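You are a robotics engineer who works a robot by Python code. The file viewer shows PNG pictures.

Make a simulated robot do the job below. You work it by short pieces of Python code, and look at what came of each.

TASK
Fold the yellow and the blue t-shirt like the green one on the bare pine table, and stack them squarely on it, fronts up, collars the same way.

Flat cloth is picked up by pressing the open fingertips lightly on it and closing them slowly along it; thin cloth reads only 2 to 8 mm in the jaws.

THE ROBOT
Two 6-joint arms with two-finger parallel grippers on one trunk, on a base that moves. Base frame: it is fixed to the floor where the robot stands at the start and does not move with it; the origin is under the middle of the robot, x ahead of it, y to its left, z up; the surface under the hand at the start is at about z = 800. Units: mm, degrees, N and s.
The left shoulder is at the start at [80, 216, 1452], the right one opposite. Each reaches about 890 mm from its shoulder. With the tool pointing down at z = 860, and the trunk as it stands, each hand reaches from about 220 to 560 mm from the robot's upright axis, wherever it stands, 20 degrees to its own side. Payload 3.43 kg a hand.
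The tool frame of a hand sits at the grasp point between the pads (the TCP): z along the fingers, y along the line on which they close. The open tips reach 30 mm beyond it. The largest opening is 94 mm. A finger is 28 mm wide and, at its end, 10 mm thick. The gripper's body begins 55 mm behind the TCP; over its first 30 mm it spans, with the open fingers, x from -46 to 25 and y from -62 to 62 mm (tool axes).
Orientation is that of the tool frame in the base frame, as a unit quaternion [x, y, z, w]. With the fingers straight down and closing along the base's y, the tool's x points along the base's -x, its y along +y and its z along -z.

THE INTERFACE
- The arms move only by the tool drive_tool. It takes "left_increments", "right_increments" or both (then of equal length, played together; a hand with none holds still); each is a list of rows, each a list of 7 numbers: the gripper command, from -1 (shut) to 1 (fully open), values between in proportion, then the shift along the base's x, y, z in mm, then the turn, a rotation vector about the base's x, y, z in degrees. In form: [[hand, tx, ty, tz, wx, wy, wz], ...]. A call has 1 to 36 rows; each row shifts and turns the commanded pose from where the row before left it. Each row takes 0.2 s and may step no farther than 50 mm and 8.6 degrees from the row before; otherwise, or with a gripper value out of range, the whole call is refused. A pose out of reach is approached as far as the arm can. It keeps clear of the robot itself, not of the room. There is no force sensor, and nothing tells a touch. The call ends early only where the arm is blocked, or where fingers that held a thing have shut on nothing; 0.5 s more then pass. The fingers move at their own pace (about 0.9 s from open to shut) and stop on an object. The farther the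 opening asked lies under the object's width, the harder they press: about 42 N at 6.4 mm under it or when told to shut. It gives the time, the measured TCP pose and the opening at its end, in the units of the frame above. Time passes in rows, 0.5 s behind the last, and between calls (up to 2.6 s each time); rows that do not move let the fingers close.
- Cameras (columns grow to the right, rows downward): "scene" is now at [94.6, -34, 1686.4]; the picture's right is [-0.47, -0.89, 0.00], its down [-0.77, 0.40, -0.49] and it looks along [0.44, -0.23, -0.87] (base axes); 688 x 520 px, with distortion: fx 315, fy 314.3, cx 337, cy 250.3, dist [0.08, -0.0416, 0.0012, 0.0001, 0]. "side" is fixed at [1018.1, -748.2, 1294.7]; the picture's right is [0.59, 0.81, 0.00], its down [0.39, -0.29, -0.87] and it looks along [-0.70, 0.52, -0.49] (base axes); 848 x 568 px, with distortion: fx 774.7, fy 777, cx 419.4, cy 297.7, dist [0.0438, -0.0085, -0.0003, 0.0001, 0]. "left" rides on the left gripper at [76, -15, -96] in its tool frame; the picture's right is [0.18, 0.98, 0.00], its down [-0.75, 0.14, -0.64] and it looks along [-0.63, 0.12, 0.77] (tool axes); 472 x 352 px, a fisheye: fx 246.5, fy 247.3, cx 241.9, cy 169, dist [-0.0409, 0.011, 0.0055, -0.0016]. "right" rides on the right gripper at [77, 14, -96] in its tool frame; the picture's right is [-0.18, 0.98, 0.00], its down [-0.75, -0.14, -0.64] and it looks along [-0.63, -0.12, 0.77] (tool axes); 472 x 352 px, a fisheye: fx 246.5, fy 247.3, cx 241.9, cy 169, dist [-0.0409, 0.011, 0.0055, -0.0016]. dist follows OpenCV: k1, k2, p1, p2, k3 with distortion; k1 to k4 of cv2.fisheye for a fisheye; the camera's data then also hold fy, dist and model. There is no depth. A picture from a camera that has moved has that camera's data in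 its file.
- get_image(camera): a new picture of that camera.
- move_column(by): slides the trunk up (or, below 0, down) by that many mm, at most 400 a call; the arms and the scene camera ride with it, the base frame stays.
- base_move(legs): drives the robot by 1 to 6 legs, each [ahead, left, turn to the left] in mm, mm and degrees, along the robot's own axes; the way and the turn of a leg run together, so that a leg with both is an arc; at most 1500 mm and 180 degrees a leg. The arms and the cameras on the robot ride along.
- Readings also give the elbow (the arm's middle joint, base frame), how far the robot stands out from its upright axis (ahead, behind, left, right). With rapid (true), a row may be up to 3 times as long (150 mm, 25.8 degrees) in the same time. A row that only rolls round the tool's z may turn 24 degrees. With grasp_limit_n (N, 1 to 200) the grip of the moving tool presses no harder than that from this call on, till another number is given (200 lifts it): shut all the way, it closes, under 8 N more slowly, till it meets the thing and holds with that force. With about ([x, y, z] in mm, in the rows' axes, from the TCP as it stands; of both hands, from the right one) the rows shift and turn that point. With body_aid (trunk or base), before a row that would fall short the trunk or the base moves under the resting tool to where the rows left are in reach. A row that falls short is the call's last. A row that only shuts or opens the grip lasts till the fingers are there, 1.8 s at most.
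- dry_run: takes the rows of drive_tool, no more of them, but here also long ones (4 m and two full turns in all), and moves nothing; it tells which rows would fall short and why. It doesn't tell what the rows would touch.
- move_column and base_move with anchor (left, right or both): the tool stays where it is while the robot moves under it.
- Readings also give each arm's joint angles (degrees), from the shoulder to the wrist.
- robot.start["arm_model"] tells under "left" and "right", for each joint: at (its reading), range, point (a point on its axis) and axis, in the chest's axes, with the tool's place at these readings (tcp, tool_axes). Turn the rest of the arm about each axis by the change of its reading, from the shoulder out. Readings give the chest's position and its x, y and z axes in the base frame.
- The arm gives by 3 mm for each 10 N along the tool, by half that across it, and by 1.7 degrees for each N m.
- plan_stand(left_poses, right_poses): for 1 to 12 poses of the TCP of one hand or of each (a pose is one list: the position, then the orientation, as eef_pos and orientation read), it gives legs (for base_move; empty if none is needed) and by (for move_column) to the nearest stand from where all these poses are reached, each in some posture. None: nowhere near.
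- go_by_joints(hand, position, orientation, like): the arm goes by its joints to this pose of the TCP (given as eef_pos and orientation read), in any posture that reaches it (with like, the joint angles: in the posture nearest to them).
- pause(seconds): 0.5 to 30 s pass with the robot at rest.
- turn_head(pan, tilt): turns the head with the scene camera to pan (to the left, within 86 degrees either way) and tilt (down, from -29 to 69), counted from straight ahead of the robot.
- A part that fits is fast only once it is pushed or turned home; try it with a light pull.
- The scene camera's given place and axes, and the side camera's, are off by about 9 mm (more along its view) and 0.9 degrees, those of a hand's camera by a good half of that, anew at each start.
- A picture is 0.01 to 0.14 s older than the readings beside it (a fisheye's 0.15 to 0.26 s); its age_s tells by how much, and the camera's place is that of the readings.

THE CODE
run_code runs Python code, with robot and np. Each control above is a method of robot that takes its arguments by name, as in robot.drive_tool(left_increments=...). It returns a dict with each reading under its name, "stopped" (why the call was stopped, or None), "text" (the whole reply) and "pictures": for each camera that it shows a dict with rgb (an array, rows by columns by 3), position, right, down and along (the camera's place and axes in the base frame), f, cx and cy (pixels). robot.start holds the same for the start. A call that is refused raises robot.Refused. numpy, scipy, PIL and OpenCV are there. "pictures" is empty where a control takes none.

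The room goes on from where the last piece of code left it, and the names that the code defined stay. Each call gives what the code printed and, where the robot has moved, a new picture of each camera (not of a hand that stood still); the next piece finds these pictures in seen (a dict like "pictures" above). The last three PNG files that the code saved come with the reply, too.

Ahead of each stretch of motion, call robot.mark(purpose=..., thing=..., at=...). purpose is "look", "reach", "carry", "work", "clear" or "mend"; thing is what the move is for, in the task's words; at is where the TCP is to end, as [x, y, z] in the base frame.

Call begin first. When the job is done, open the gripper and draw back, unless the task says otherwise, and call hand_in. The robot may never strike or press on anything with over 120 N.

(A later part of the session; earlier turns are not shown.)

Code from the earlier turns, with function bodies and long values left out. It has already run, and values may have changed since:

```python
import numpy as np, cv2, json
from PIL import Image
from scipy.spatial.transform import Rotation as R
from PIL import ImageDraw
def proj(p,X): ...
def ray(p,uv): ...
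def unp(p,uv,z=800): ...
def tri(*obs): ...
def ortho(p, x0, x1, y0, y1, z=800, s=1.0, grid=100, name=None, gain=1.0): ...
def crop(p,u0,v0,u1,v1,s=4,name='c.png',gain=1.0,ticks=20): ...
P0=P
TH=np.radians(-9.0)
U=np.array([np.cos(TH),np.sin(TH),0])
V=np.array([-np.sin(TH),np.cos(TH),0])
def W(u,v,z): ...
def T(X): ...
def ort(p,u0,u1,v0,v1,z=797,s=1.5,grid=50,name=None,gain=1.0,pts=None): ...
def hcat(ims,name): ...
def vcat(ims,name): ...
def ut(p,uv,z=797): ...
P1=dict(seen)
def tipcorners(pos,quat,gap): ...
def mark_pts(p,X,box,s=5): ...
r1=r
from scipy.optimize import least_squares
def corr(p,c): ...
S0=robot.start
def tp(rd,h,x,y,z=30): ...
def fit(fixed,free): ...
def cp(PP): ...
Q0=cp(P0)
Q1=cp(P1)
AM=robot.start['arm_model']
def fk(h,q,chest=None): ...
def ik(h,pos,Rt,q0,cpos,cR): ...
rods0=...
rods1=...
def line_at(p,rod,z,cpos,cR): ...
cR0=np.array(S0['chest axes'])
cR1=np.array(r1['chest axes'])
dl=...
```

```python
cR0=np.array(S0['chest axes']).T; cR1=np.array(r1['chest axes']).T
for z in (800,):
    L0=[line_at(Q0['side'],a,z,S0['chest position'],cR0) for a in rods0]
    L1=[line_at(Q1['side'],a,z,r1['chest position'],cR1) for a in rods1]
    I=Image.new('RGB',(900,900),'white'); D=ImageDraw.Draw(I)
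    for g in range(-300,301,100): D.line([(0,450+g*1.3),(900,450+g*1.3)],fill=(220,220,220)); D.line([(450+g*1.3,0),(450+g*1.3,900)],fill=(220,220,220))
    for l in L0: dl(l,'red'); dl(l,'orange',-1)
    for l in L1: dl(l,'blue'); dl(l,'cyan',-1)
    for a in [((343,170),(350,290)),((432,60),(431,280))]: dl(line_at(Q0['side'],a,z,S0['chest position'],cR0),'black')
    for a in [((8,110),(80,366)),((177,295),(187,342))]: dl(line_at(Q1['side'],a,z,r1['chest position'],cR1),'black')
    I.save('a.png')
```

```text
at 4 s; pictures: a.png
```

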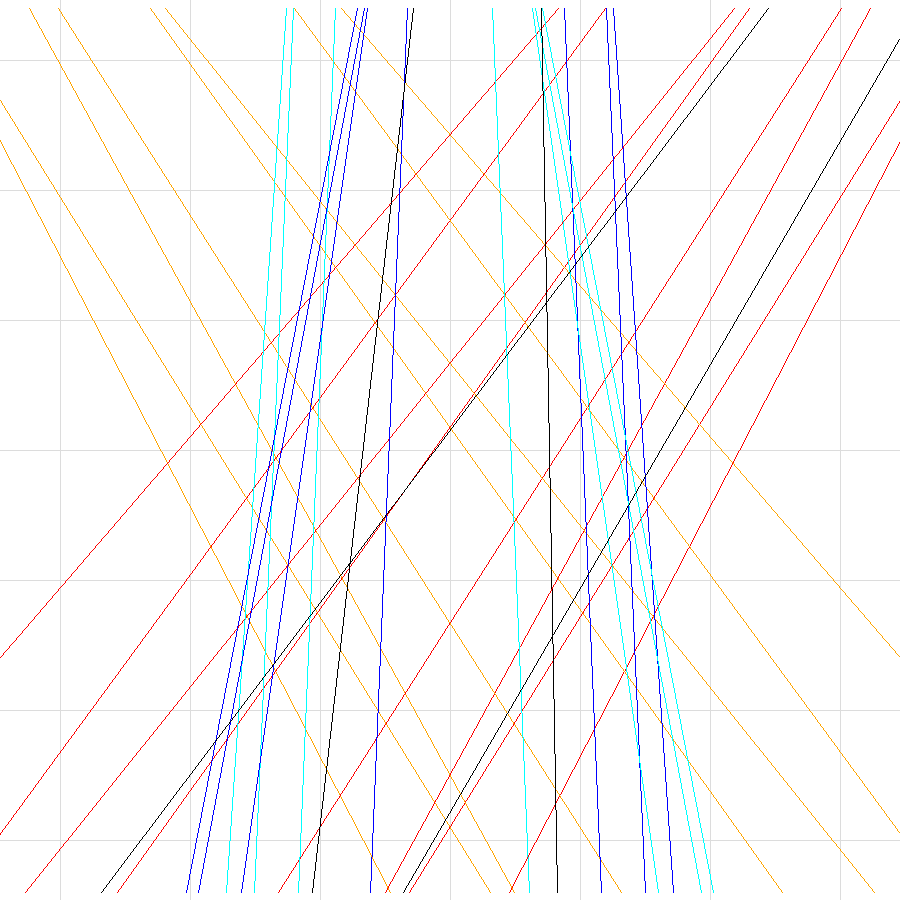

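```python
from scipy.spatial.transform import Slerp
RT=R.from_rotvec([0,0,TH])
R0=RT*R.from_matrix(np.diag([-1.,1,-1]))
def ori(yaw=0,tu=0,tv=0):
    # yaw about z, then lean the fingers toward +u by tu and toward +v by tv (degrees)
    return R.from_rotvec(np.radians(-tu*V+tv*U))*R.from_rotvec([0,0,np.radians(yaw)])*R0
def tcp_for(tip,Rr): return W(*tip)-Rr.apply([0,0,30])
def chk(h,tip,Rr,ru=100,rv=-520,cz=1452,hd=0,q0=None):
    cR=(R.from_rotvec([0,0,TH+np.radians(hd)])).as_matrix()
    if q0 is None: q0=[0,20,0,80,0,-90,0]
    q,e,pts=ik(h,tcp_for(tip,Rr),Rr.as_matrix(),q0,W(ru,rv,cz),cR)
    return q.round(),round(e,1),T(pts[3]).round()
for cz in (1452,1380,1320,1260):
    print('cz',cz)
    for h,tip,o in [('left',(387,-425,800),ori(-90)),('left',(325,-425,810),ori(-90)),('right',(465,-715,800),ori(90)),('right',(400,-715,810),ori(90)),
                ('left',(600,-425,815),ori(-90,-20)),('right',(520,-715,815),ori(90,-20)),('left',(780,-440,800),ori(-90)),('right',(700,-715,800),ori(90)),('left',(500,-440,820),ori(-90,40)),('right',(570,-715,820),ori(90,40))]:
        print(h,tip,*chk(h,tip,o,cz=cz))
```

```text
cz 1452
left (387, -425, 800) [-30. -18.   0. 103.  -0. -86. -60.] 0.0 [ 116. -267. 1096.]
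left (325, -425, 810) [-40. -26.   0. 111.   0. -85. -50.] 0.0 [  84. -225. 1110.]
right (465, -715, 800) [ -4. -10.   0.  97.  -0. -87. -86.] 0.0 [ 151. -738. 1089.]
right (400, -715, 810) [ -5. -21.   0. 107.  -0. -87. -85.] 0.0 [  86. -744. 1100.]
left (600, -425, 815) [-14.  32.   0.  41.   5. -93. -77.] 0.0 [ 395. -356. 1163.]
right (520, -715, 815) [  -3.   12.    0.   73.    1. -104.  -87.] 0.0 [ 288. -730. 1105.]
left (780, -440, 800) [-13.  49.   0.  12.  -0. -57. -77.] 52.3 [ 471. -370. 1244.]
right (700, -715, 800) [ -2.  34.   0.  38.  -0. -72. -88.] 0.0 [ 411. -726. 1171.]
left (500, -440, 820) [-39. -20.   0.  98. -32. -50. -37.] 0.0 [ 112. -250. 1098.]
right (570, -715, 820) [ -5. -16.   0.  96.  -5. -40. -82.] 0.0 [ 114. -741. 1094.]
cz 1380
left (387, -425, 800) [-30. -18.   0. 117.  -0. -99. -60.] 0.0 [ 111. -264. 1025.]
left (325, -425, 810) [-40. -27.   0. 124.   0. -98. -50.] 0.0 [  79. -221. 1040.]
right (465, -715, 800) [  -4.  -11.    0.  111.   -0. -100.  -86.] 0.0 [ 147. -738. 1017.]
right (400, -715, 810) [ -5. -21.   0. 121.  -0. -99. -85.] 0.0 [  82. -744. 1029.]
left (600, -425, 815) [ -14.   27.    0.   63.    5. -109.  -76.] 0.0 [ 372. -351. 1074.]
right (520, -715, 815) [  -3.   10.    0.   86.    1. -115.  -87.] 11.8 [ 280. -731. 1030.]
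left (780, -440, 800) [-13.  55.   0.  12.  -0. -65. -77.] 18.7 [ 489. -374. 1200.]
right (700, -715, 800) [ -2.  28.   0.  61.  -0. -89. -88.] 0.0 [ 384. -727. 1078.]
left (500, -440, 820) [-39. -22.   0. 113. -27. -61. -44.] 0.0 [ 101. -241. 1030.]
right (570, -715, 820) [ -5. -18.   0. 111.  -4. -52. -84.] 0.0 [ 101. -742. 1024.]
cz 1320
left (387, -425, 800) [ -30.  -17.    0.  127.   -0. -110.  -60.] 0.0 [ 118. -268.  963.]
left (325, -425, 810) [ -40.  -26.    0.  134.    0. -109.  -50.] 0.0 [  85. -225.  977.]
right (465, -715, 800) [  -4.  -10.    0.  120.    0. -111.  -86.] 0.0 [ 156. -737.  957.]
right (400, -715, 810) [  -5.  -20.    0.  131.    0. -111.  -85.] 0.0 [  91. -744.  967.]
left (600, -425, 815) [ -14.   28.    0.   69.    5. -115.  -75.] 22.8 [ 376. -352. 1017.]
right (520, -715, 815) [  -3.    9.    0.   93.    1. -115.  -87.] 59.6 [ 271. -731.  968.]
left (780, -440, 800) [-13.  52.   0.  27.  -0. -80. -77.] 0.0 [ 482. -373. 1128.]
right (700, -715, 800) [  -2.   28.    0.   72.   -0. -100.  -88.] 0.0 [ 381. -728. 1017.]
left (500, -440, 820) [-39. -22.   0. 124. -25. -71. -50.] 0.0 [ 101. -241.  970.]
right (570, -715, 820) [ -5. -18.   0. 121.  -4. -63. -85.] 0.0 [ 102. -742.  964.]
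cz 1260
left (387, -425, 800) [ -30.  -17.    0.  135.   -0. -115.  -60.] 22.2 [ 118. -268.  903.]
left (325, -425, 810) [ -40.  -26.    0.  143.    0. -115.  -50.] 19.4 [  85. -225.  918.]
right (465, -715, 800) [  -4.  -10.    0.  128.    0. -115.  -86.] 26.3 [ 155. -737.  897.]
right (400, -715, 810) [  -5.  -21.    0.  139.    0. -115.  -85.] 25.9 [  88. -744.  908.]
left (600, -425, 815) [ -14.   31.    0.   69.    6. -115.  -74.] 68.8 [ 394. -356.  970.]
right (520, -715, 815) [  -3.    7.    0.  101.    1. -115.  -87.] 105.5 [ 260. -731.  905.]
left (780, -440, 800) [-13.  49.   0.  46.  -0. -94. -77.] 0.0 [ 468. -370. 1048.]
right (700, -715, 800) [  -2.   29.    0.   81.   -0. -110.  -88.] 0.0 [ 389. -727.  962.]
left (500, -440, 820) [-39. -20.   0. 134. -24. -81. -55.] 0.0 [ 110. -249.  907.]
right (570, -715, 820) [ -5. -16.   0. 131.  -3. -75. -85.] 0.0 [ 116. -741.  902.]
at 4 s; pictures: none, as the robot has not moved
```

```python
from scipy.interpolate import PchipInterpolator
last=r1; CMD={}; GAP={'left':94,'right':94}
def sync(rd=None,hands=('left','right')):
    rd=rd or last
    for h in hands: CMD[h]=(np.array(rd[h+'_eef_pos'],float),R.from_quat(rd[h+'_orientation']))
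sync()
def tip_of(pos,Rr): return T(np.array(pos)+Rr.apply([0,0,30]))
def tipm(h,rd=None):
    rd=rd or last; return tip_of(rd[h+'_eef_pos'],R.from_quat(rd[h+'_orientation']))
def make_rows(h,keys,smooth=True):
    # keys: (row number, tip(u,v,z) or None, Rotation or None, gap or None)
    p0,Rr=CMD[h]; t=[0]; tips=[(p0+Rr.apply([0,0,30]))]; Rs=[Rr]; gs=[GAP[h]]
    for n,tip,o,g in keys:
        t.append(n); tips.append(tips[-1] if tip is None else W(*tip)); Rs.append(Rs[-1] if o is None else o); gs.append(gs[-1] if g is None else g)
    ts=np.arange(0,t[-1]+1)
    if smooth and len(t)>2:
        TT=np.array([[x@U,x@V,x[2]] for x in tips]); TT=PchipInterpolator(t,TT)(ts); Pp=np.array([W(*x) for x in TT])
    else: Pp=np.stack([np.interp(ts,t,np.array(tips)[:,i]) for i in range(3)],1)
    RR=Slerp(t,R.concatenate(Rs))(ts); G=np.interp(ts,t,gs)
    C=Pp-RR.apply([0,0,30]); rows=[]
    for i in range(1,len(ts)):
        rows.append([float(np.clip(G[i]/47-1,-1,1))]+list(map(float,C[i]-C[i-1]))+list(map(float,np.degrees((RR[i]*RR[i-1].inv()).as_rotvec()))))
    return rows,(C[-1],RR[-1]),gs[-1]
def status(rd=None):
    rd=rd or last
    for h in('left','right'):
        e=T(np.array(rd[h+'_eef_pos'])-CMD[h][0]); a=np.degrees((R.from_quat(rd[h+'_orientation'])*CMD[h][1].inv()).magnitude())
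        print(h,'tip',tipm(h,rd),'err',e,round(a,1),'gap',rd[h+'_finger_gap'],'q',rd[h+'_joint angles'])
    print('t',rd['t'],'chest',T(rd['chest position']),'stopped',rd['stopped'])
def go(L=None,Rt=None,dry=False,smooth=True,quiet=False,**kw):
    global last
    a={}; ends={}
    for h,k in(('left',L),('right',Rt)):
        if k: rows,e,g=make_rows(h,k,smooth); a[h+'_increments']=rows; ends[h]=(e,g)
    n=max(len(v) for v in a.values())
    for k in a:
        while len(a[k])<n: a[k].append([a[k][-1][0],0,0,0,0,0,0])
    mx=max(np.linalg.norm(x[1:4]) for v in a.values() for x in v); mr=max(np.linalg.norm(x[4:]) for v in a.values() for x in v)
    if dry:
        print('rows',n,'max step',round(mx,1),round(mr,1)); print(robot.dry_run(**a)['text']); return
    rd=robot.drive_tool(**a,**kw); last=rd
    for h in ends: CMD[h]=ends[h][0]; GAP[h]=ends[h][1]
    if rd['stopped']: print('STOPPED',rd['text'])
    if not quiet: status(rd)
    return rd
def mark(purpose,thing,tip): robot.mark(purpose=purpose,thing=thing,at=(W(*tip)+[0,0,30]).round().tolist())
L=[(8,(440,-440,900),ori(-60),60),(12,(388,-425,825),ori(-90),50)]
Rr_=[(8,(475,-770,910),ori(60),60),(12,(466,-712,825),ori(90),50)]
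go(L,Rr_,dry=True)
mark('reach','yellow t-shirt',(388,-425,825))
go(L,Rr_); print(last['text'])
```

```text
rows 12 max step 37.9 7.5
right hand would fall short: row 1 (row 1: joint 5 at its end (1 is at the shoulder); short by 29.0 mm and 6.0 degrees; another posture of the arm reaches the last pose; with body_aid the robot looks for a place from which the rows are in reach)
left tip [ 600.6 -507.1  976.1] err [212.5 -82.1 151.1] 82.3 gap 90.0 q [-25.9, 20.2, 0.0, 92.1, 0.0, -112.2, 18.3]
right tip [ 526.4 -989.1  979.3] err [  60.3 -277.1  154.3] 88.1 gap 90.0 q [36.2, 14.9, 0.0, 100.6, 0.0, -115.3, -38.2]
t 5.6 chest [  99.1 -517.3 1452.2] stopped None
t: 5.6
left_eef_pos: [513.8, -594.8, 1006.1]
left_orientation: [0.145, 0.989, 0.0, 0.001]
left_finger_gap: 90.0
left_joint angles: [-25.9, 20.2, 0.0, 92.1, 0.0, -112.2, 18.3]
left_elbow: [261.0, -418.0, 1125.0]
right_eef_pos: [365.1, -1059.3, 1009.3]
right_orientation: [0.062, 0.998, 0.0, 0.001]
right_finger_gap: 90.0
right_joint angles: [36.2, 14.9, 0.0, 100.6, 0.0, -115.3, -38.2]
right_elbow: [152.0, -844.0, 1112.0]
right hand out of reach, approached as far as the arm can: row 1 (row 1: joint 5 at its end (1 is at the shoulder); short by 29.0 mm and 6.0 degrees)
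left joints allow a turn about the tool's z of: [190.0, -150.0]
right joints allow a turn about the tool's z of: [210.0, -130.0]
trunk travel left (down, up): [-784.0, 56.0]
robot x, y, heading: [17.7, -525.2, -9.0]
stands out: [550.0, 360.0, 340.0, 530.0]
chest position: [17.0, -526.4, 1452.2]
chest axes: [[0.9873, -0.1589, -0.0001], [0.1589, 0.9873, 0.0], [0.0001, 0.0, 1.0]]
head pan, tilt: [-15.0, 58.0]
at 6 s; pictures: scene, right, left, side
```

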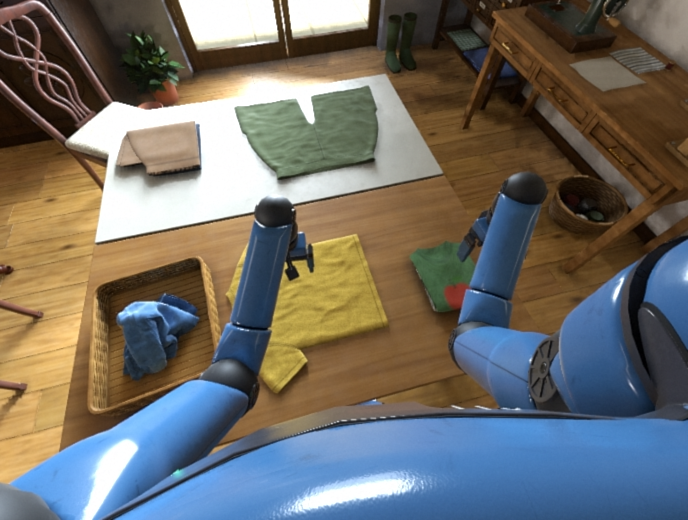

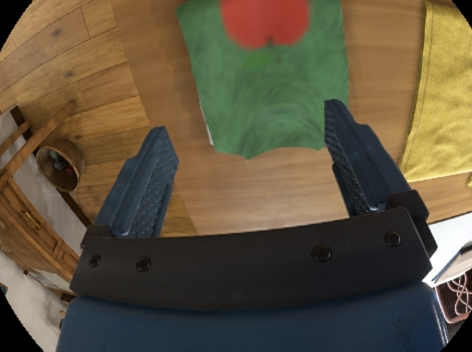

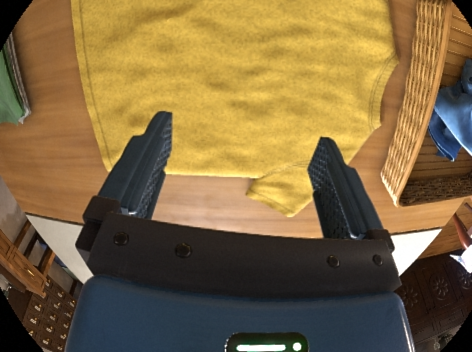

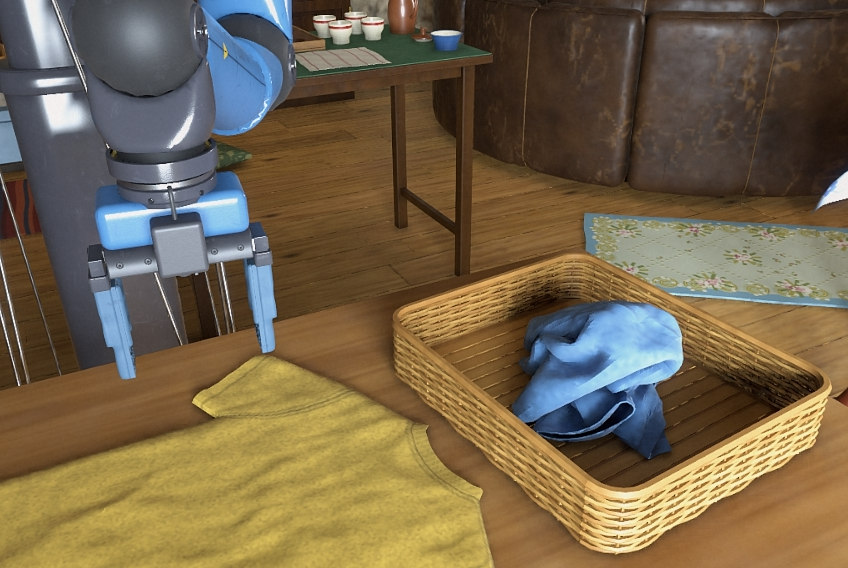

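```python
def go(L=None,Rt=None,dry=False,smooth=True,quiet=False,check=True,**kw):
    global last
    a={}; ends={}
    for h,k in(('left',L),('right',Rt)):
        if k: rows,e,g=make_rows(h,k,smooth); a[h+'_increments']=rows; ends[h]=(e,g)
    n=max(len(v) for v in a.values())
    for k in a:
        while len(a[k])<n: a[k].append([a[k][-1][0],0,0,0,0,0,0])
    mx=max(np.linalg.norm(x[1:4]) for v in a.values() for x in v); mr=max(np.linalg.norm(x[4:]) for v in a.values() for x in v)
    if dry or check:
        txt=robot.dry_run(**a)['text']
        if dry: print('rows',n,'max step',round(mx,1),round(mr,1),txt); return
        if 'would fall short' in txt: raise RuntimeError(txt)
    rd=robot.drive_tool(**a,**kw); last=rd
    for h in ends: CMD[h]=ends[h][0]; GAP[h]=ends[h][1]
    if rd['stopped'] or 'out of reach' in rd['text']:
        print('STOPPED',rd['text']); status(rd); sync(rd); raise RuntimeError('stopped')
    if not quiet: status(rd)
    return rd
sync(); GAP={'left':90,'right':90}
L=[(8,(440,-440,880),ori(-62),60),(12,(388,-425,825),ori(-90),50)]
Rr_=[(2,(524,-965,945),ori(12,4),84),(8,(478,-765,865),ori(60),60),(12,(466,-712,825),ori(90),50)]
go(L,Rr_,dry=True)
go(L,Rr_)
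```

```text
rows 12 max step 43.7 8.0 every row is in reach
left tip [ 388.1 -424.8  825. ] err [-0.1  0.2  0. ] 0.3 gap 50.0 q [-30.6, -17.9, 0.0, 108.1, -0.2, -90.1, -59.3]
right tip [ 466.7 -711.8  824.6] err [ 0.5  0.  -0.4] 0.5 gap 50.0 q [-4.1, -10.7, 0.0, 102.0, 0.4, -91.0, -86.1]
t 8.5 chest [  99.2 -517.4 1452.2] stopped None
at 9 s; pictures: scene, right, left, side
```

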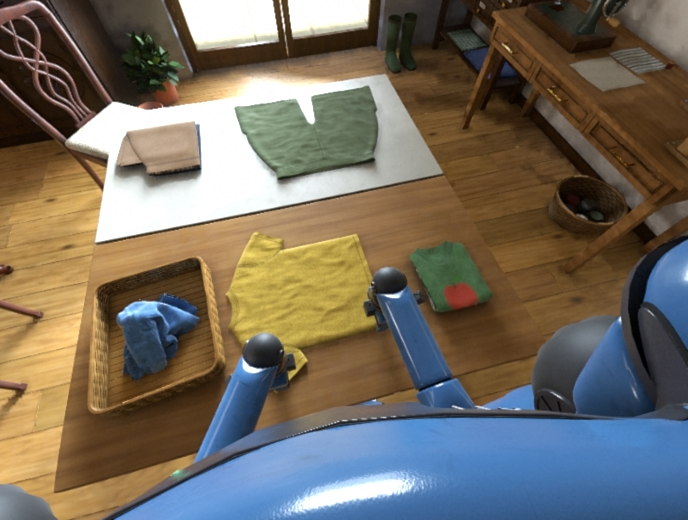

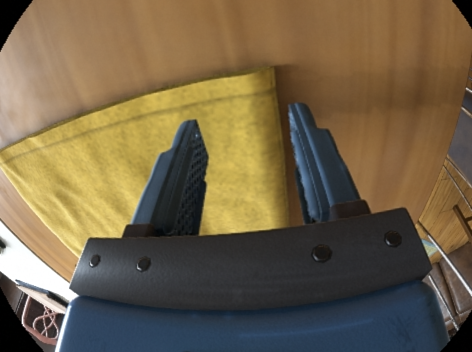

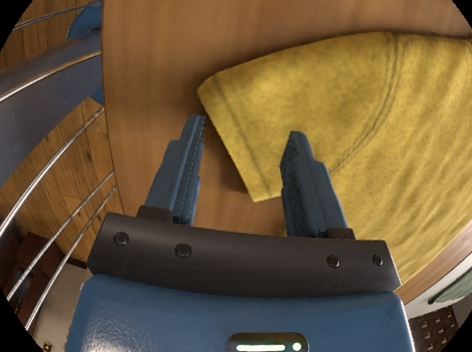

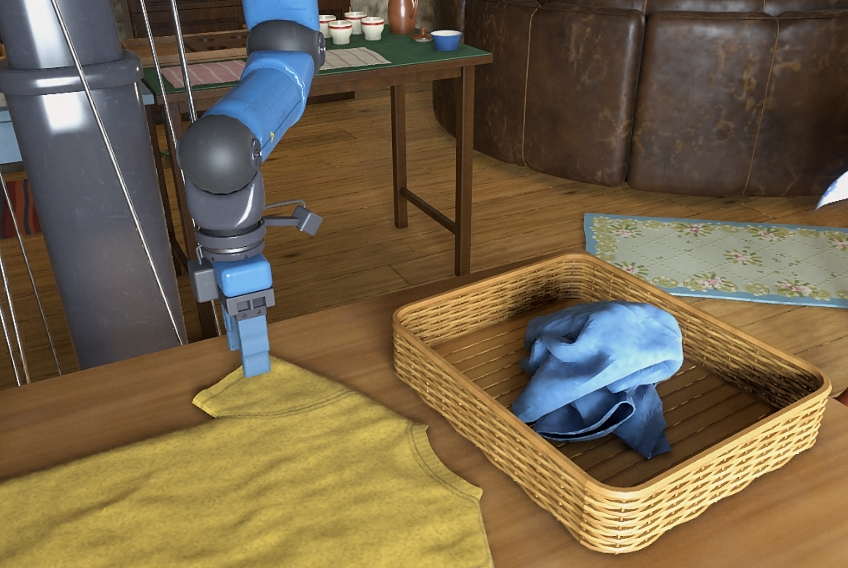

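```python
def foot(h,z=None,gap=None):
    pos=np.array(last[h+'_eef_pos']); Rr=R.from_quat(last[h+'_orientation']); g=gap or last[h+'_finger_gap']
    return [T(pos+Rr.apply([x,s*(g/2+d),30])) for x in(-14,14) for s in(-1,1) for d in(0,8)]
Q=cp(seen); P2=dict(seen)
hcat([ort(Q['left'],270,520,-540,-280,z=804,s=2.7,pts=foot('left')),ort(Q['right'],370,620,-800,-540,z=804,s=2.7,pts=foot('right'))],'a.png')
print('H',T(tri((Q['left'],(254,202)),(Q1['side'],(192,402)))[0]),'G',T(tri((Q['left'],(196.5,90)),(Q1['side'],(266,355)))[0]))
print('E',T(tri((Q['right'],(275,66)),(Q0['right'],(33.5,59)))[0]))
print(ut(Q['left'],[(102,60),(108,140),(118,200)],798))
ort(Q['scene'],250,1000,-1250,100,z=803,s=1.1,name='b.png')
```

```text
H [ 409.9 -495.2  805.5] G [ 354.9 -400.5  805.1]
E [ 445.6 -739.6  799.5]
[[ 281.9 -390.2  798. ]
 [ 280.8 -457.5  798. ]
 [ 278.6 -529.7  798. ]]
at 9 s; pictures: a.png, b.png
```

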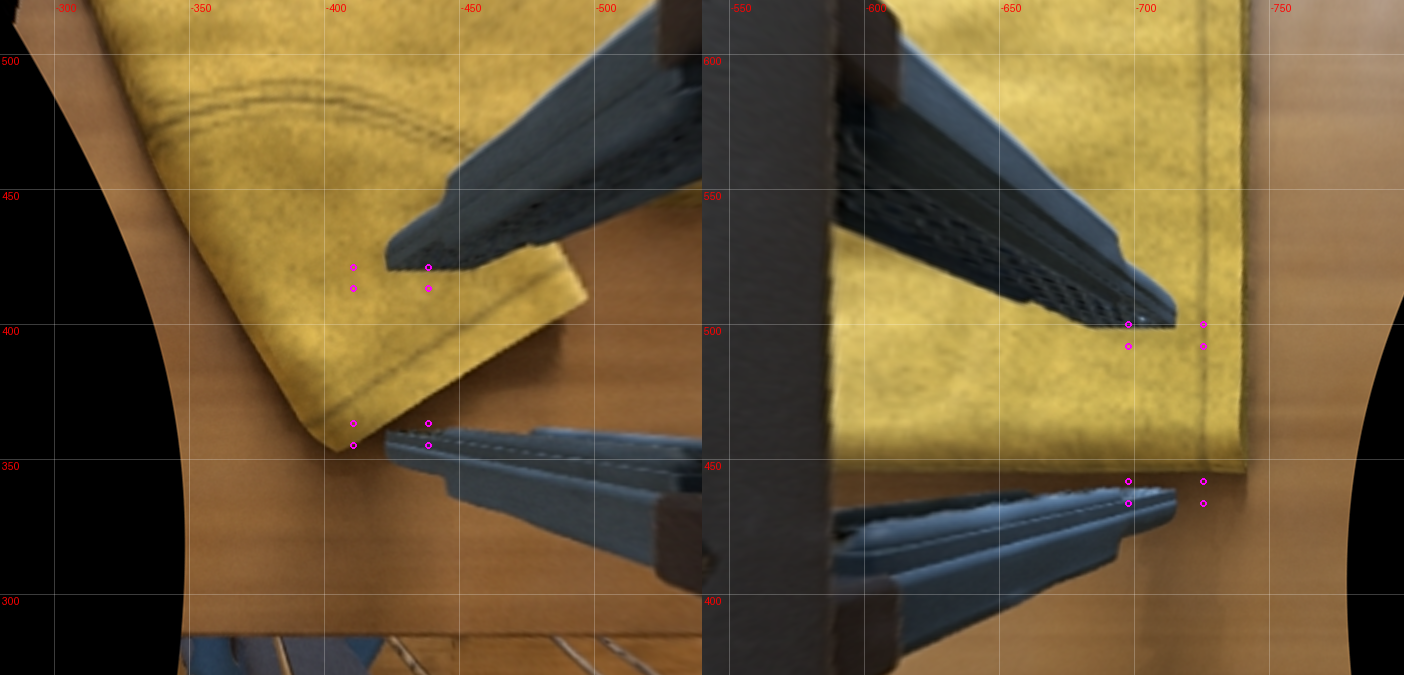

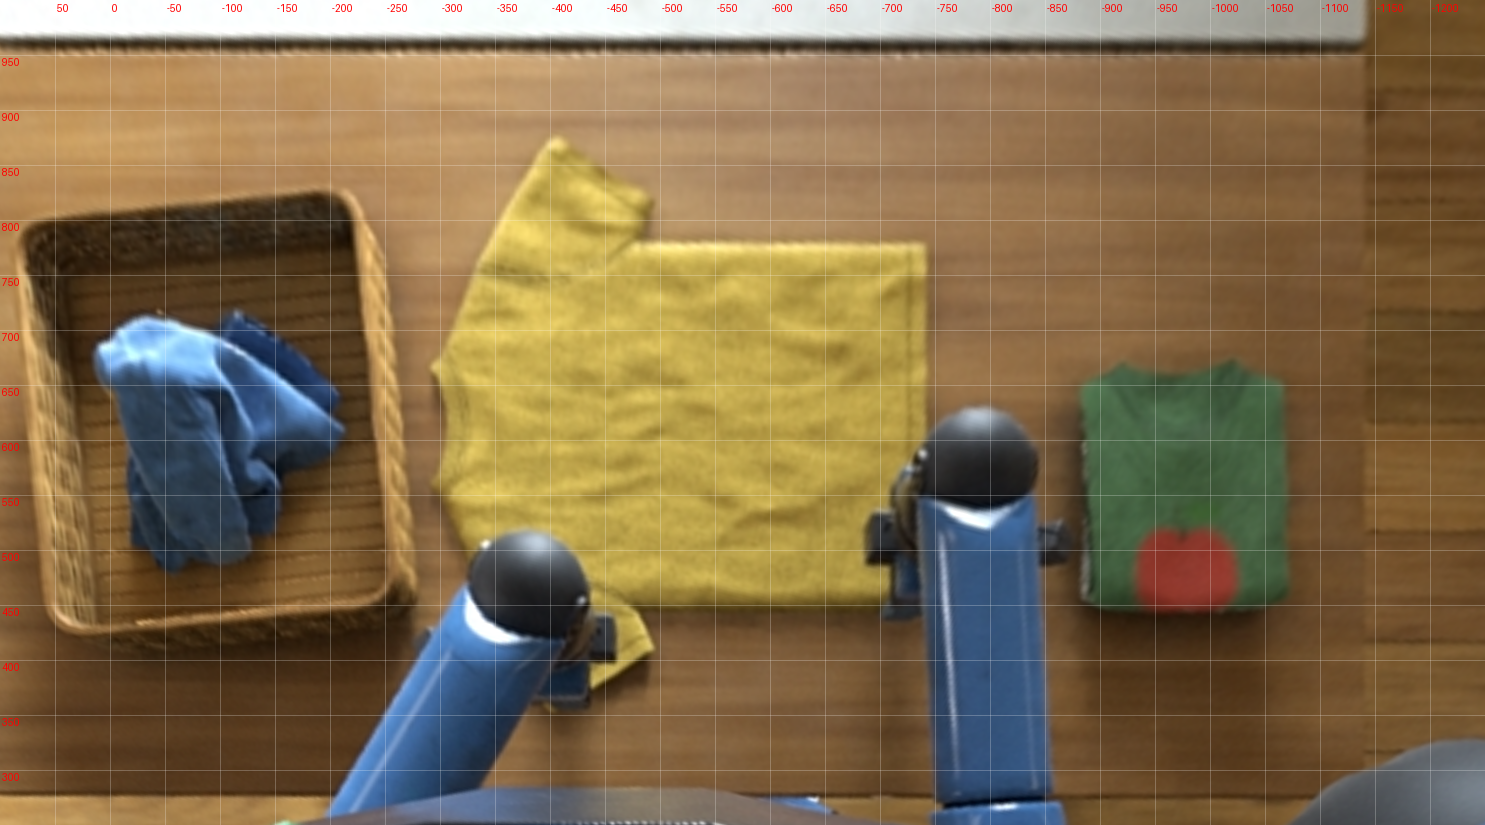

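```python
mark('reach','yellow t-shirt',(388,-432,798))
go([(3,(388,-432,803),None,None),(4,(388,-432,799),None,None)],[(3,(465,-714,803),None,None),(4,(465,-714,799),None,None)])
```

```text
left tip [ 388.5 -431.6  802.5] err [0.3 0.3 3.5] 0.4 gap 50.0 q [-31.9, -16.6, 0.0, 102.9, -0.3, -86.2, -57.8]
right tip [ 465.3 -713.8  801.8] err [-0.1  0.   2.8] 0.8 gap 50.0 q [-3.7, -10.5, 0.0, 97.5, 0.3, -86.4, -86.4]
t 9.7 chest [  97.1 -516.6 1452.5] stopped None
at 10 s; pictures: scene, right, left, side
```

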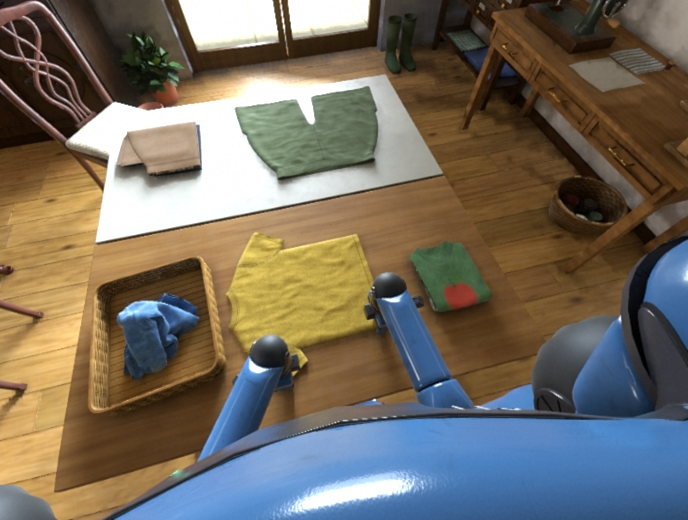

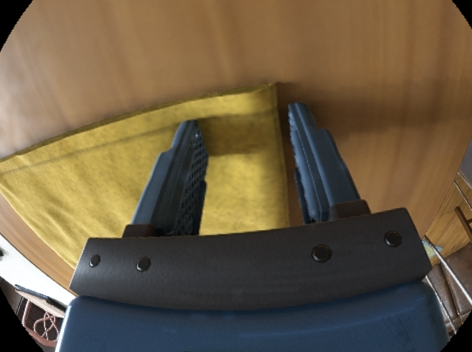

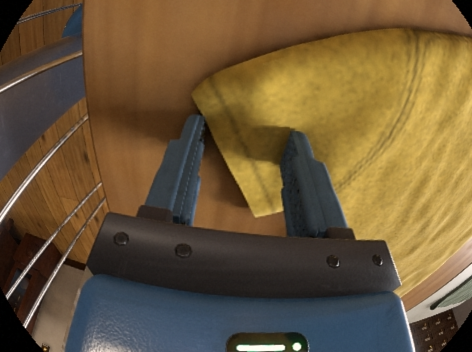

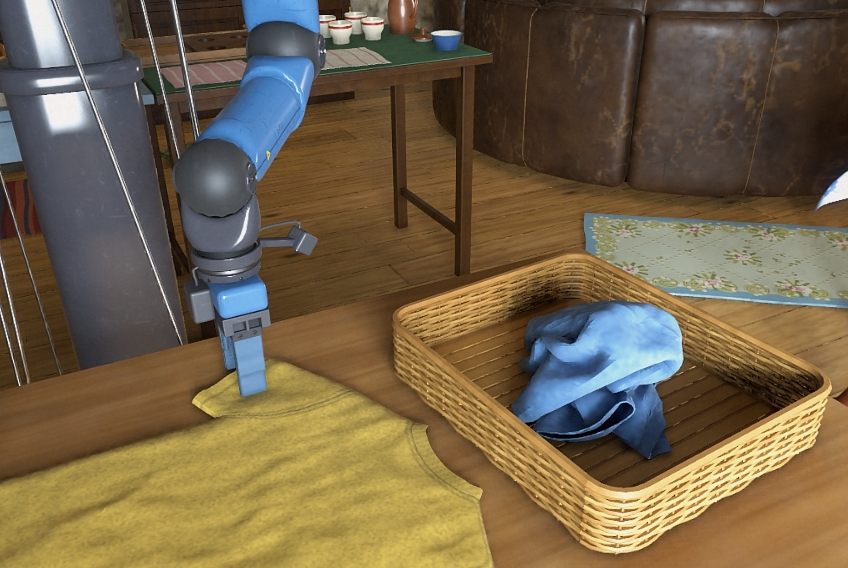

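```python
mark('reach','yellow t-shirt',(388,-432,801))
go([(1,(388,-432,800),None,44),(7,None,None,14),(8,None,None,0),(10,None,None,0)],[(1,(465,-714,800),None,44),(7,None,None,14),(8,None,None,0),(10,None,None,0)],smooth=False)
def show(k=2.2,name='a.png'):
    hcat([crop(seen['left'],110,20,380,250,s=k,name=None,gain=1.2),crop(seen['right'],110,20,380,250,s=k,name=None,gain=1.2)],name)
show()
crop(seen['side'],150,300,370,450,s=4,name='b.png')
```

```text
left tip [ 388.4 -432.2  802.7] err [ 0.3 -0.3  2.7] 0.4 gap 4.0 q [-32.0, -16.7, 0.0, 103.1, -0.2, -86.3, -58.1]
right tip [ 465.8 -713.8  802.3] err [0.6 0.  2.3] 0.5 gap 4.4 q [-3.7, -10.3, 0.0, 97.6, 0.3, -87.0, -86.3]
t 18.0 chest [  98.2 -517.3 1452.2] stopped None
at 18 s; pictures: scene, right, left, side, a.png, b.png
```

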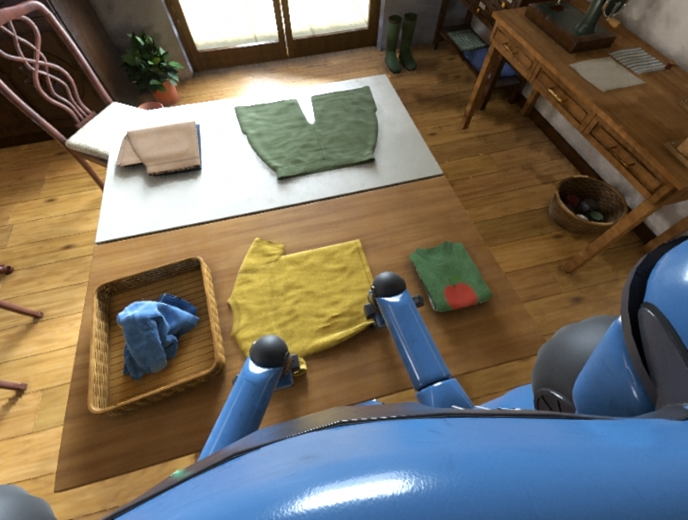

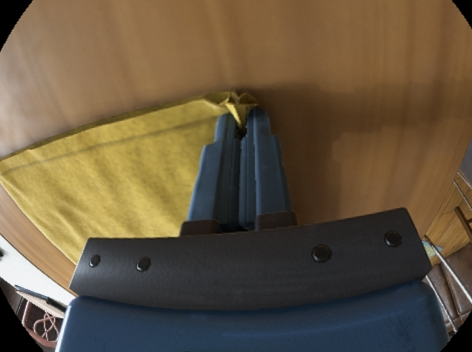

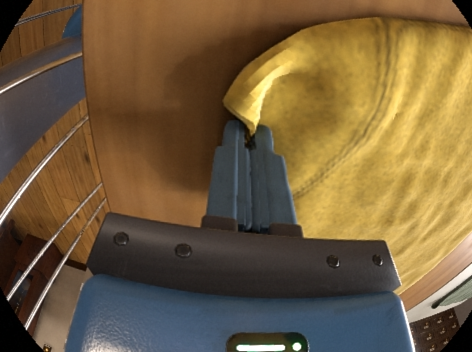

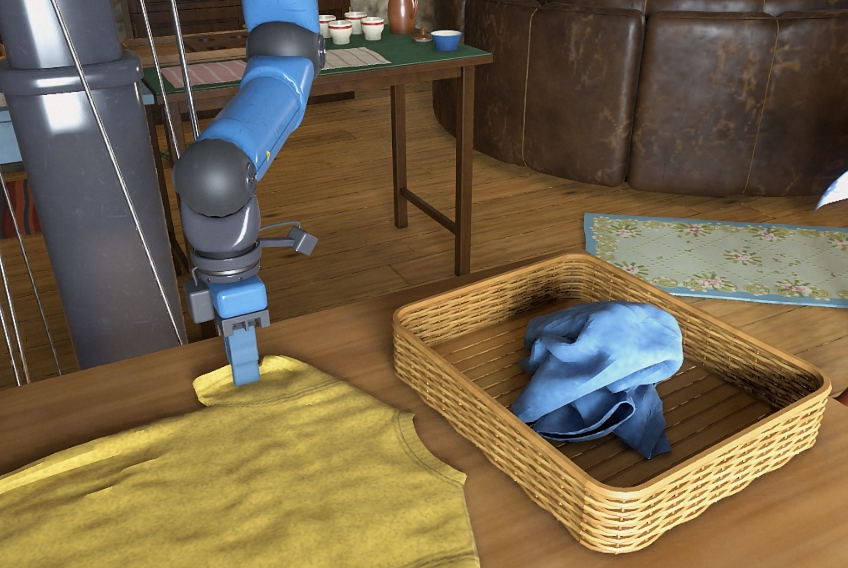

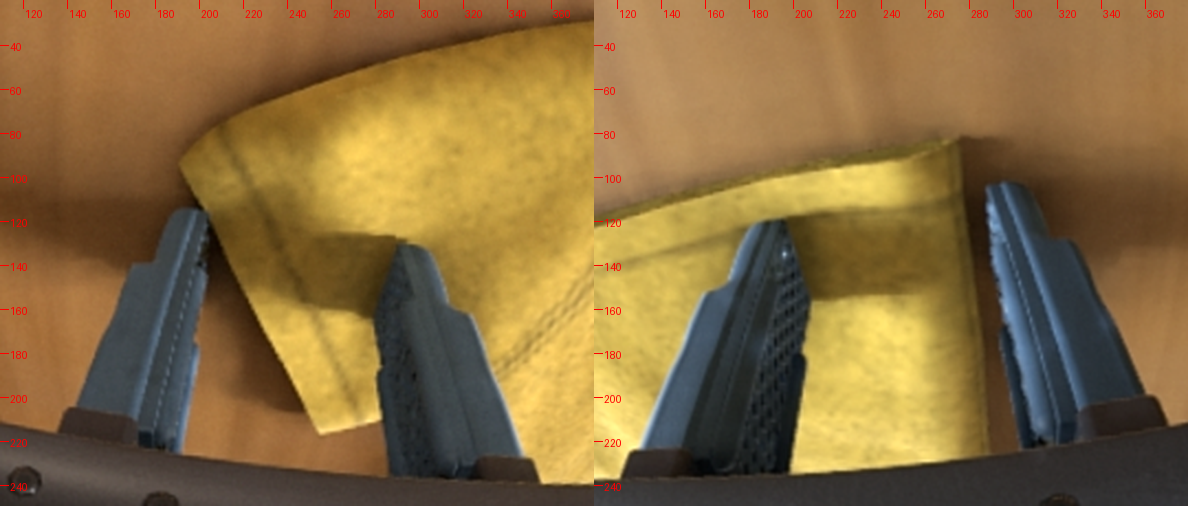

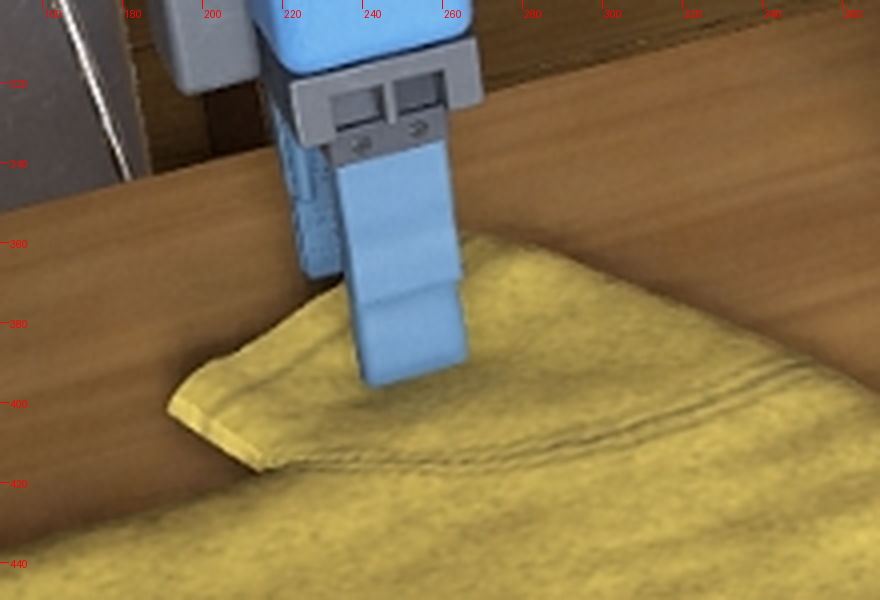

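```python
def snap(cams=('scene','side','left','right')):
    global Q,RAW
    RAW={c:robot.get_image(camera=c)['pictures'][c] for c in cams}; Q=cp(RAW); return Q
mark('work','yellow t-shirt',(343,-432,830))
go([(1,(386,-432,808),None,0),(5,(345,-432,828),None,0)],[(1,(463,-714,808),None,0),(5,(422,-714,822),None,0)])
snap()
ort(Q['scene'],250,900,-900,-200,z=804,s=1.6,name='a.png')
```

```text
left tip [ 345.5 -431.5  828.8] err [0.5 0.4 0.8] 0.4 gap 4.0 q [-38.1, -22.9, 0.0, 112.3, -0.2, -89.5, -52.0]
right tip [ 422.3 -714.   821.9] err [ 0.2 -0.2 -0.1] 0.4 gap 4.4 q [-4.3, -17.5, 0.0, 107.2, 0.4, -89.6, -85.8]
t 19.6 chest [  99.5 -517.3 1452.2] stopped None
at 20 s; pictures: scene, right, left, side, a.png
```

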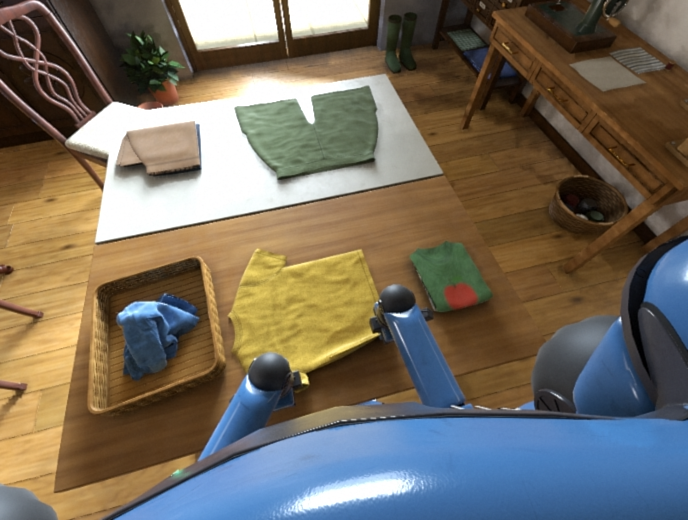

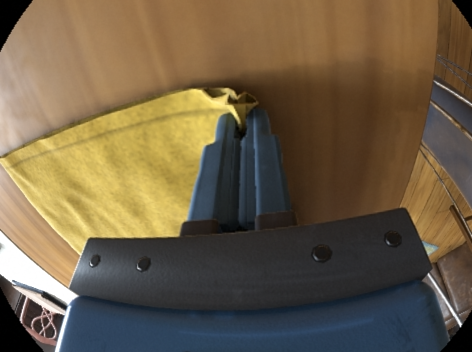

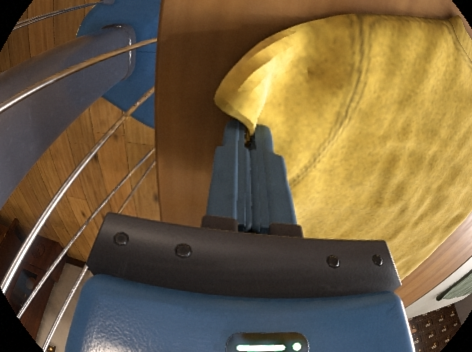

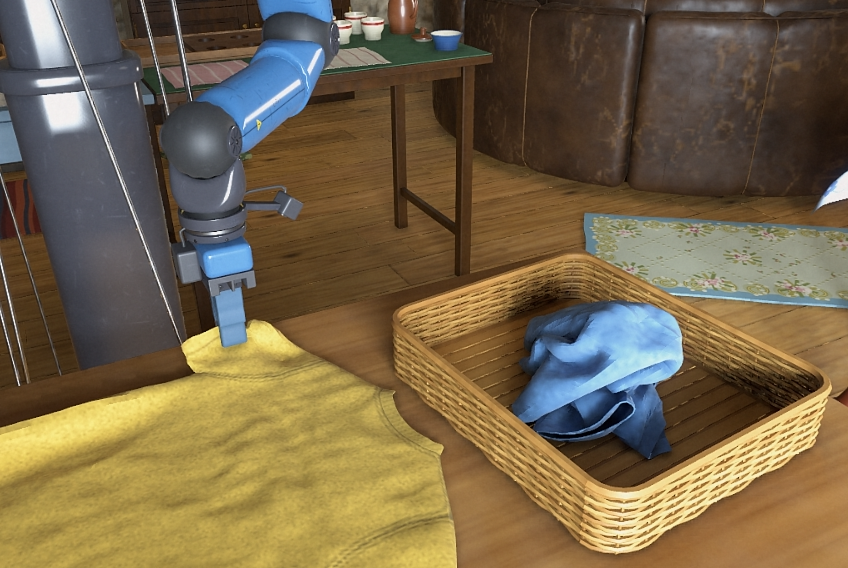

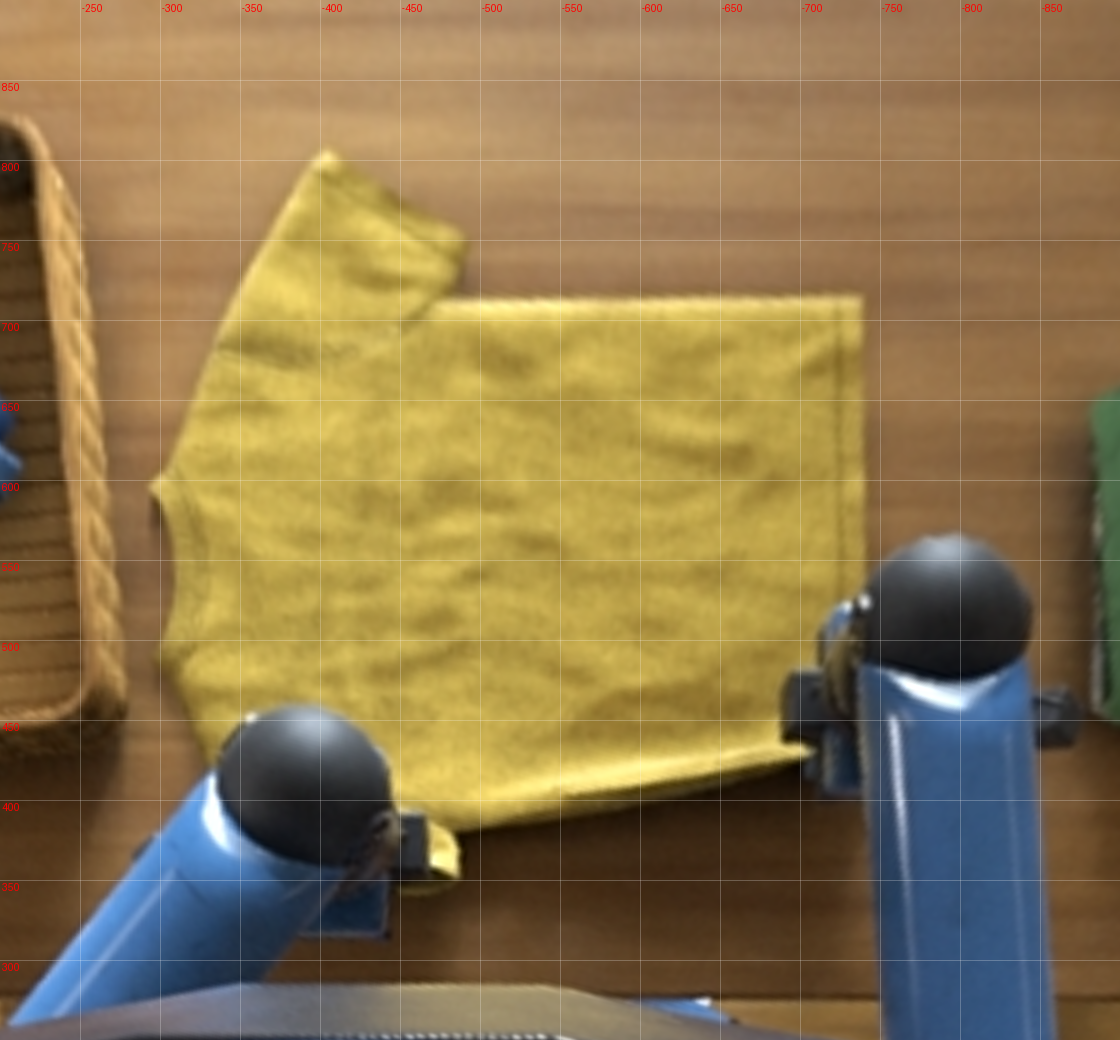

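```python
mark('work','yellow t-shirt',(562,-432,816))
L=[(3,(385,-432,875),ori(-90,-4),0),(6,(458,-432,898),ori(-90,-12),0),(9,(530,-432,868),ori(-90,-22),0),(12,(562,-432,818),ori(-90,-30),0)]
Rr_=[(3,(435,-714,832),ori(90,-6),0),(6,(458,-714,838),ori(90,-14),0),(9,(480,-714,830),ori(90,-22),0),(12,(492,-714,816),ori(90,-28),0)]
go(L,Rr_)
snap()
ort(Q['scene'],250,900,-900,-200,z=806,s=1.6,name='a.png')
```

```text
left tip [ 562.1 -431.6  818.8] err [0.  0.4 0.8] 0.1 gap 4.0 q [-14.5, 34.6, 0.0, 33.6, 7.2, -97.3, -76.4]
right tip [ 491.8 -713.4  816.4] err [-0.4  0.4  0.5] 0.6 gap 4.4 q [-2.6, 12.3, 0.0, 69.6, 1.6, -109.4, -87.3]
t 22.8 chest [  98.3 -517.1 1452.2] stopped None
at 23 s; pictures: scene, right, left, side, a.png
```

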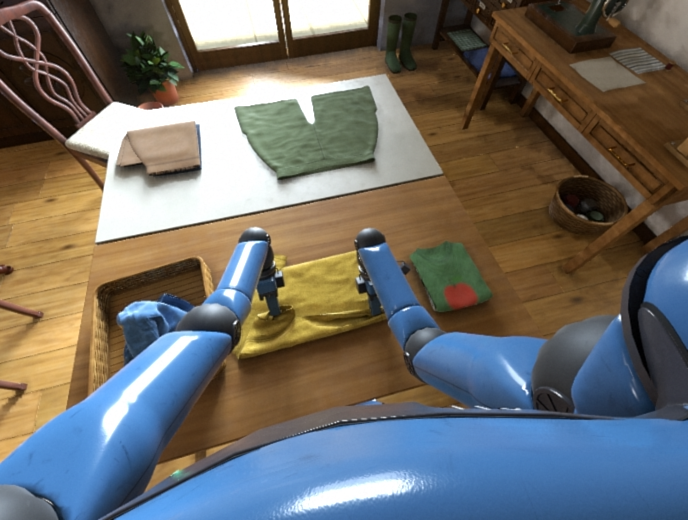

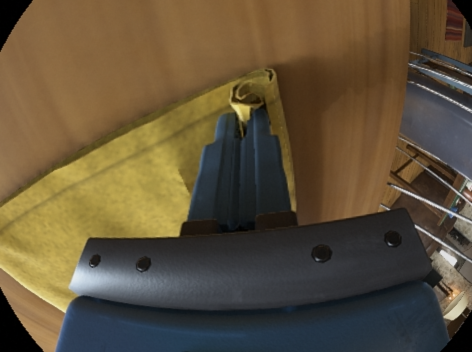

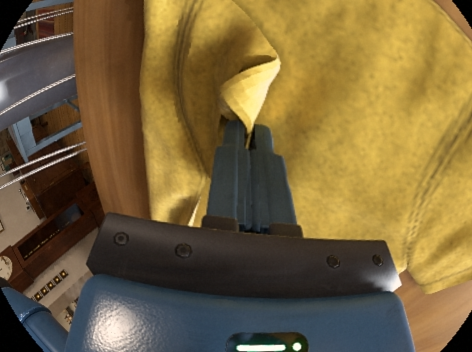

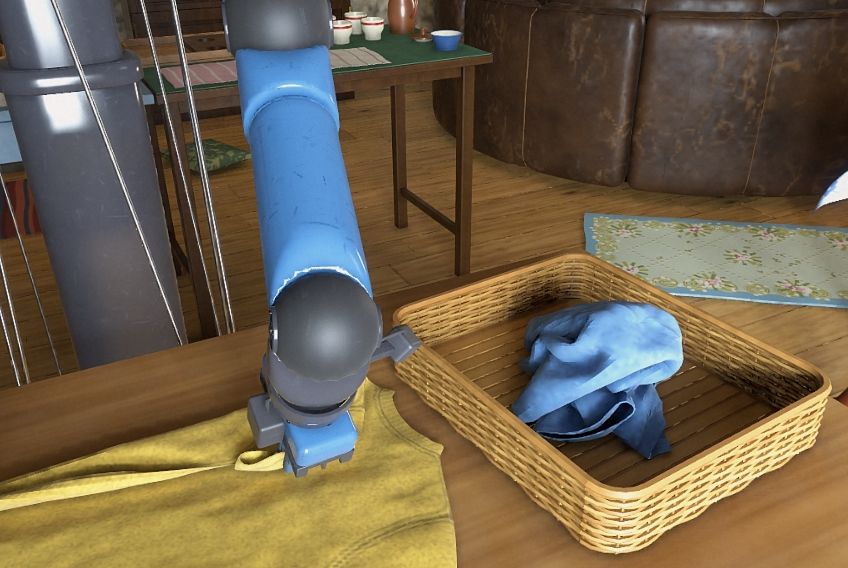

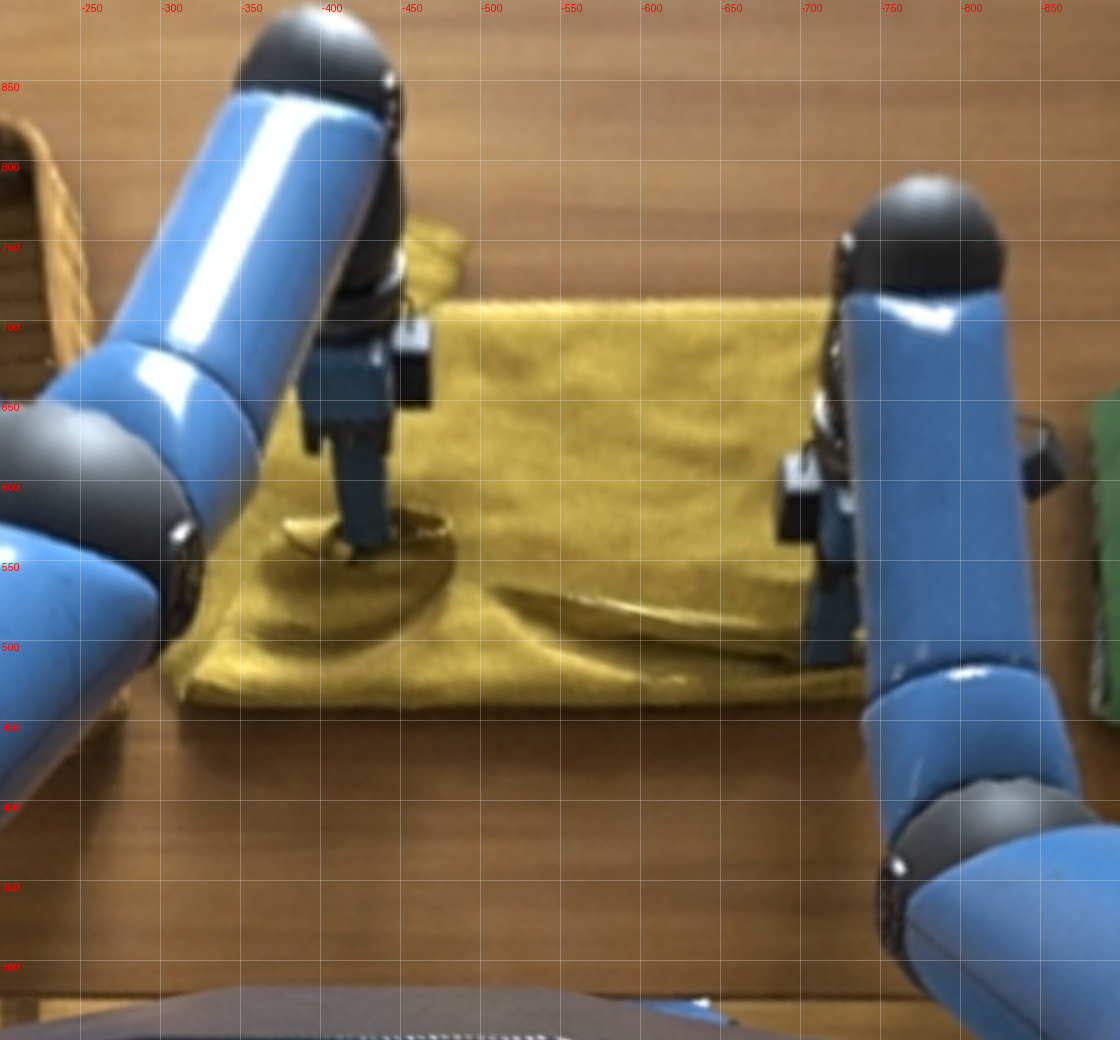

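```python
mark('clear','yellow t-shirt',(640,-432,880))
L=[(2,(564,-432,818),None,22),(4,(585,-432,817),ori(-90,-22),30),(7,(625,-432,825),ori(-90,-5),34),(10,(640,-432,880),ori(-90,0),38)]
Rr_=[(2,(494,-714,816),None,22),(4,(515,-714,815),ori(90,-20),30),(7,(555,-714,822),ori(90,-5),34),(10,(600,-714,880),ori(90,0),38)]
go(L,Rr_)
snap()
ort(Q['scene'],250,900,-900,-200,z=806,s=1.6,name='a.png')
```

```text
left tip [ 639.9 -431.9  880.5] err [-0.  -0.   0.5] 0.2 gap 36.4 q [-15.7, 20.1, 0.0, 74.9, -0.1, -95.3, -74.2]
right tip [ 600.1 -714.1  879.9] err [ 0.  -0.2 -0.1] 0.2 gap 38.4 q [-2.6, 10.4, 0.0, 88.6, 0.2, -98.8, -87.5]
t 30.3 chest [  99.4 -517.3 1452.2] stopped None
at 30 s; pictures: scene, right, left, side, a.png
```

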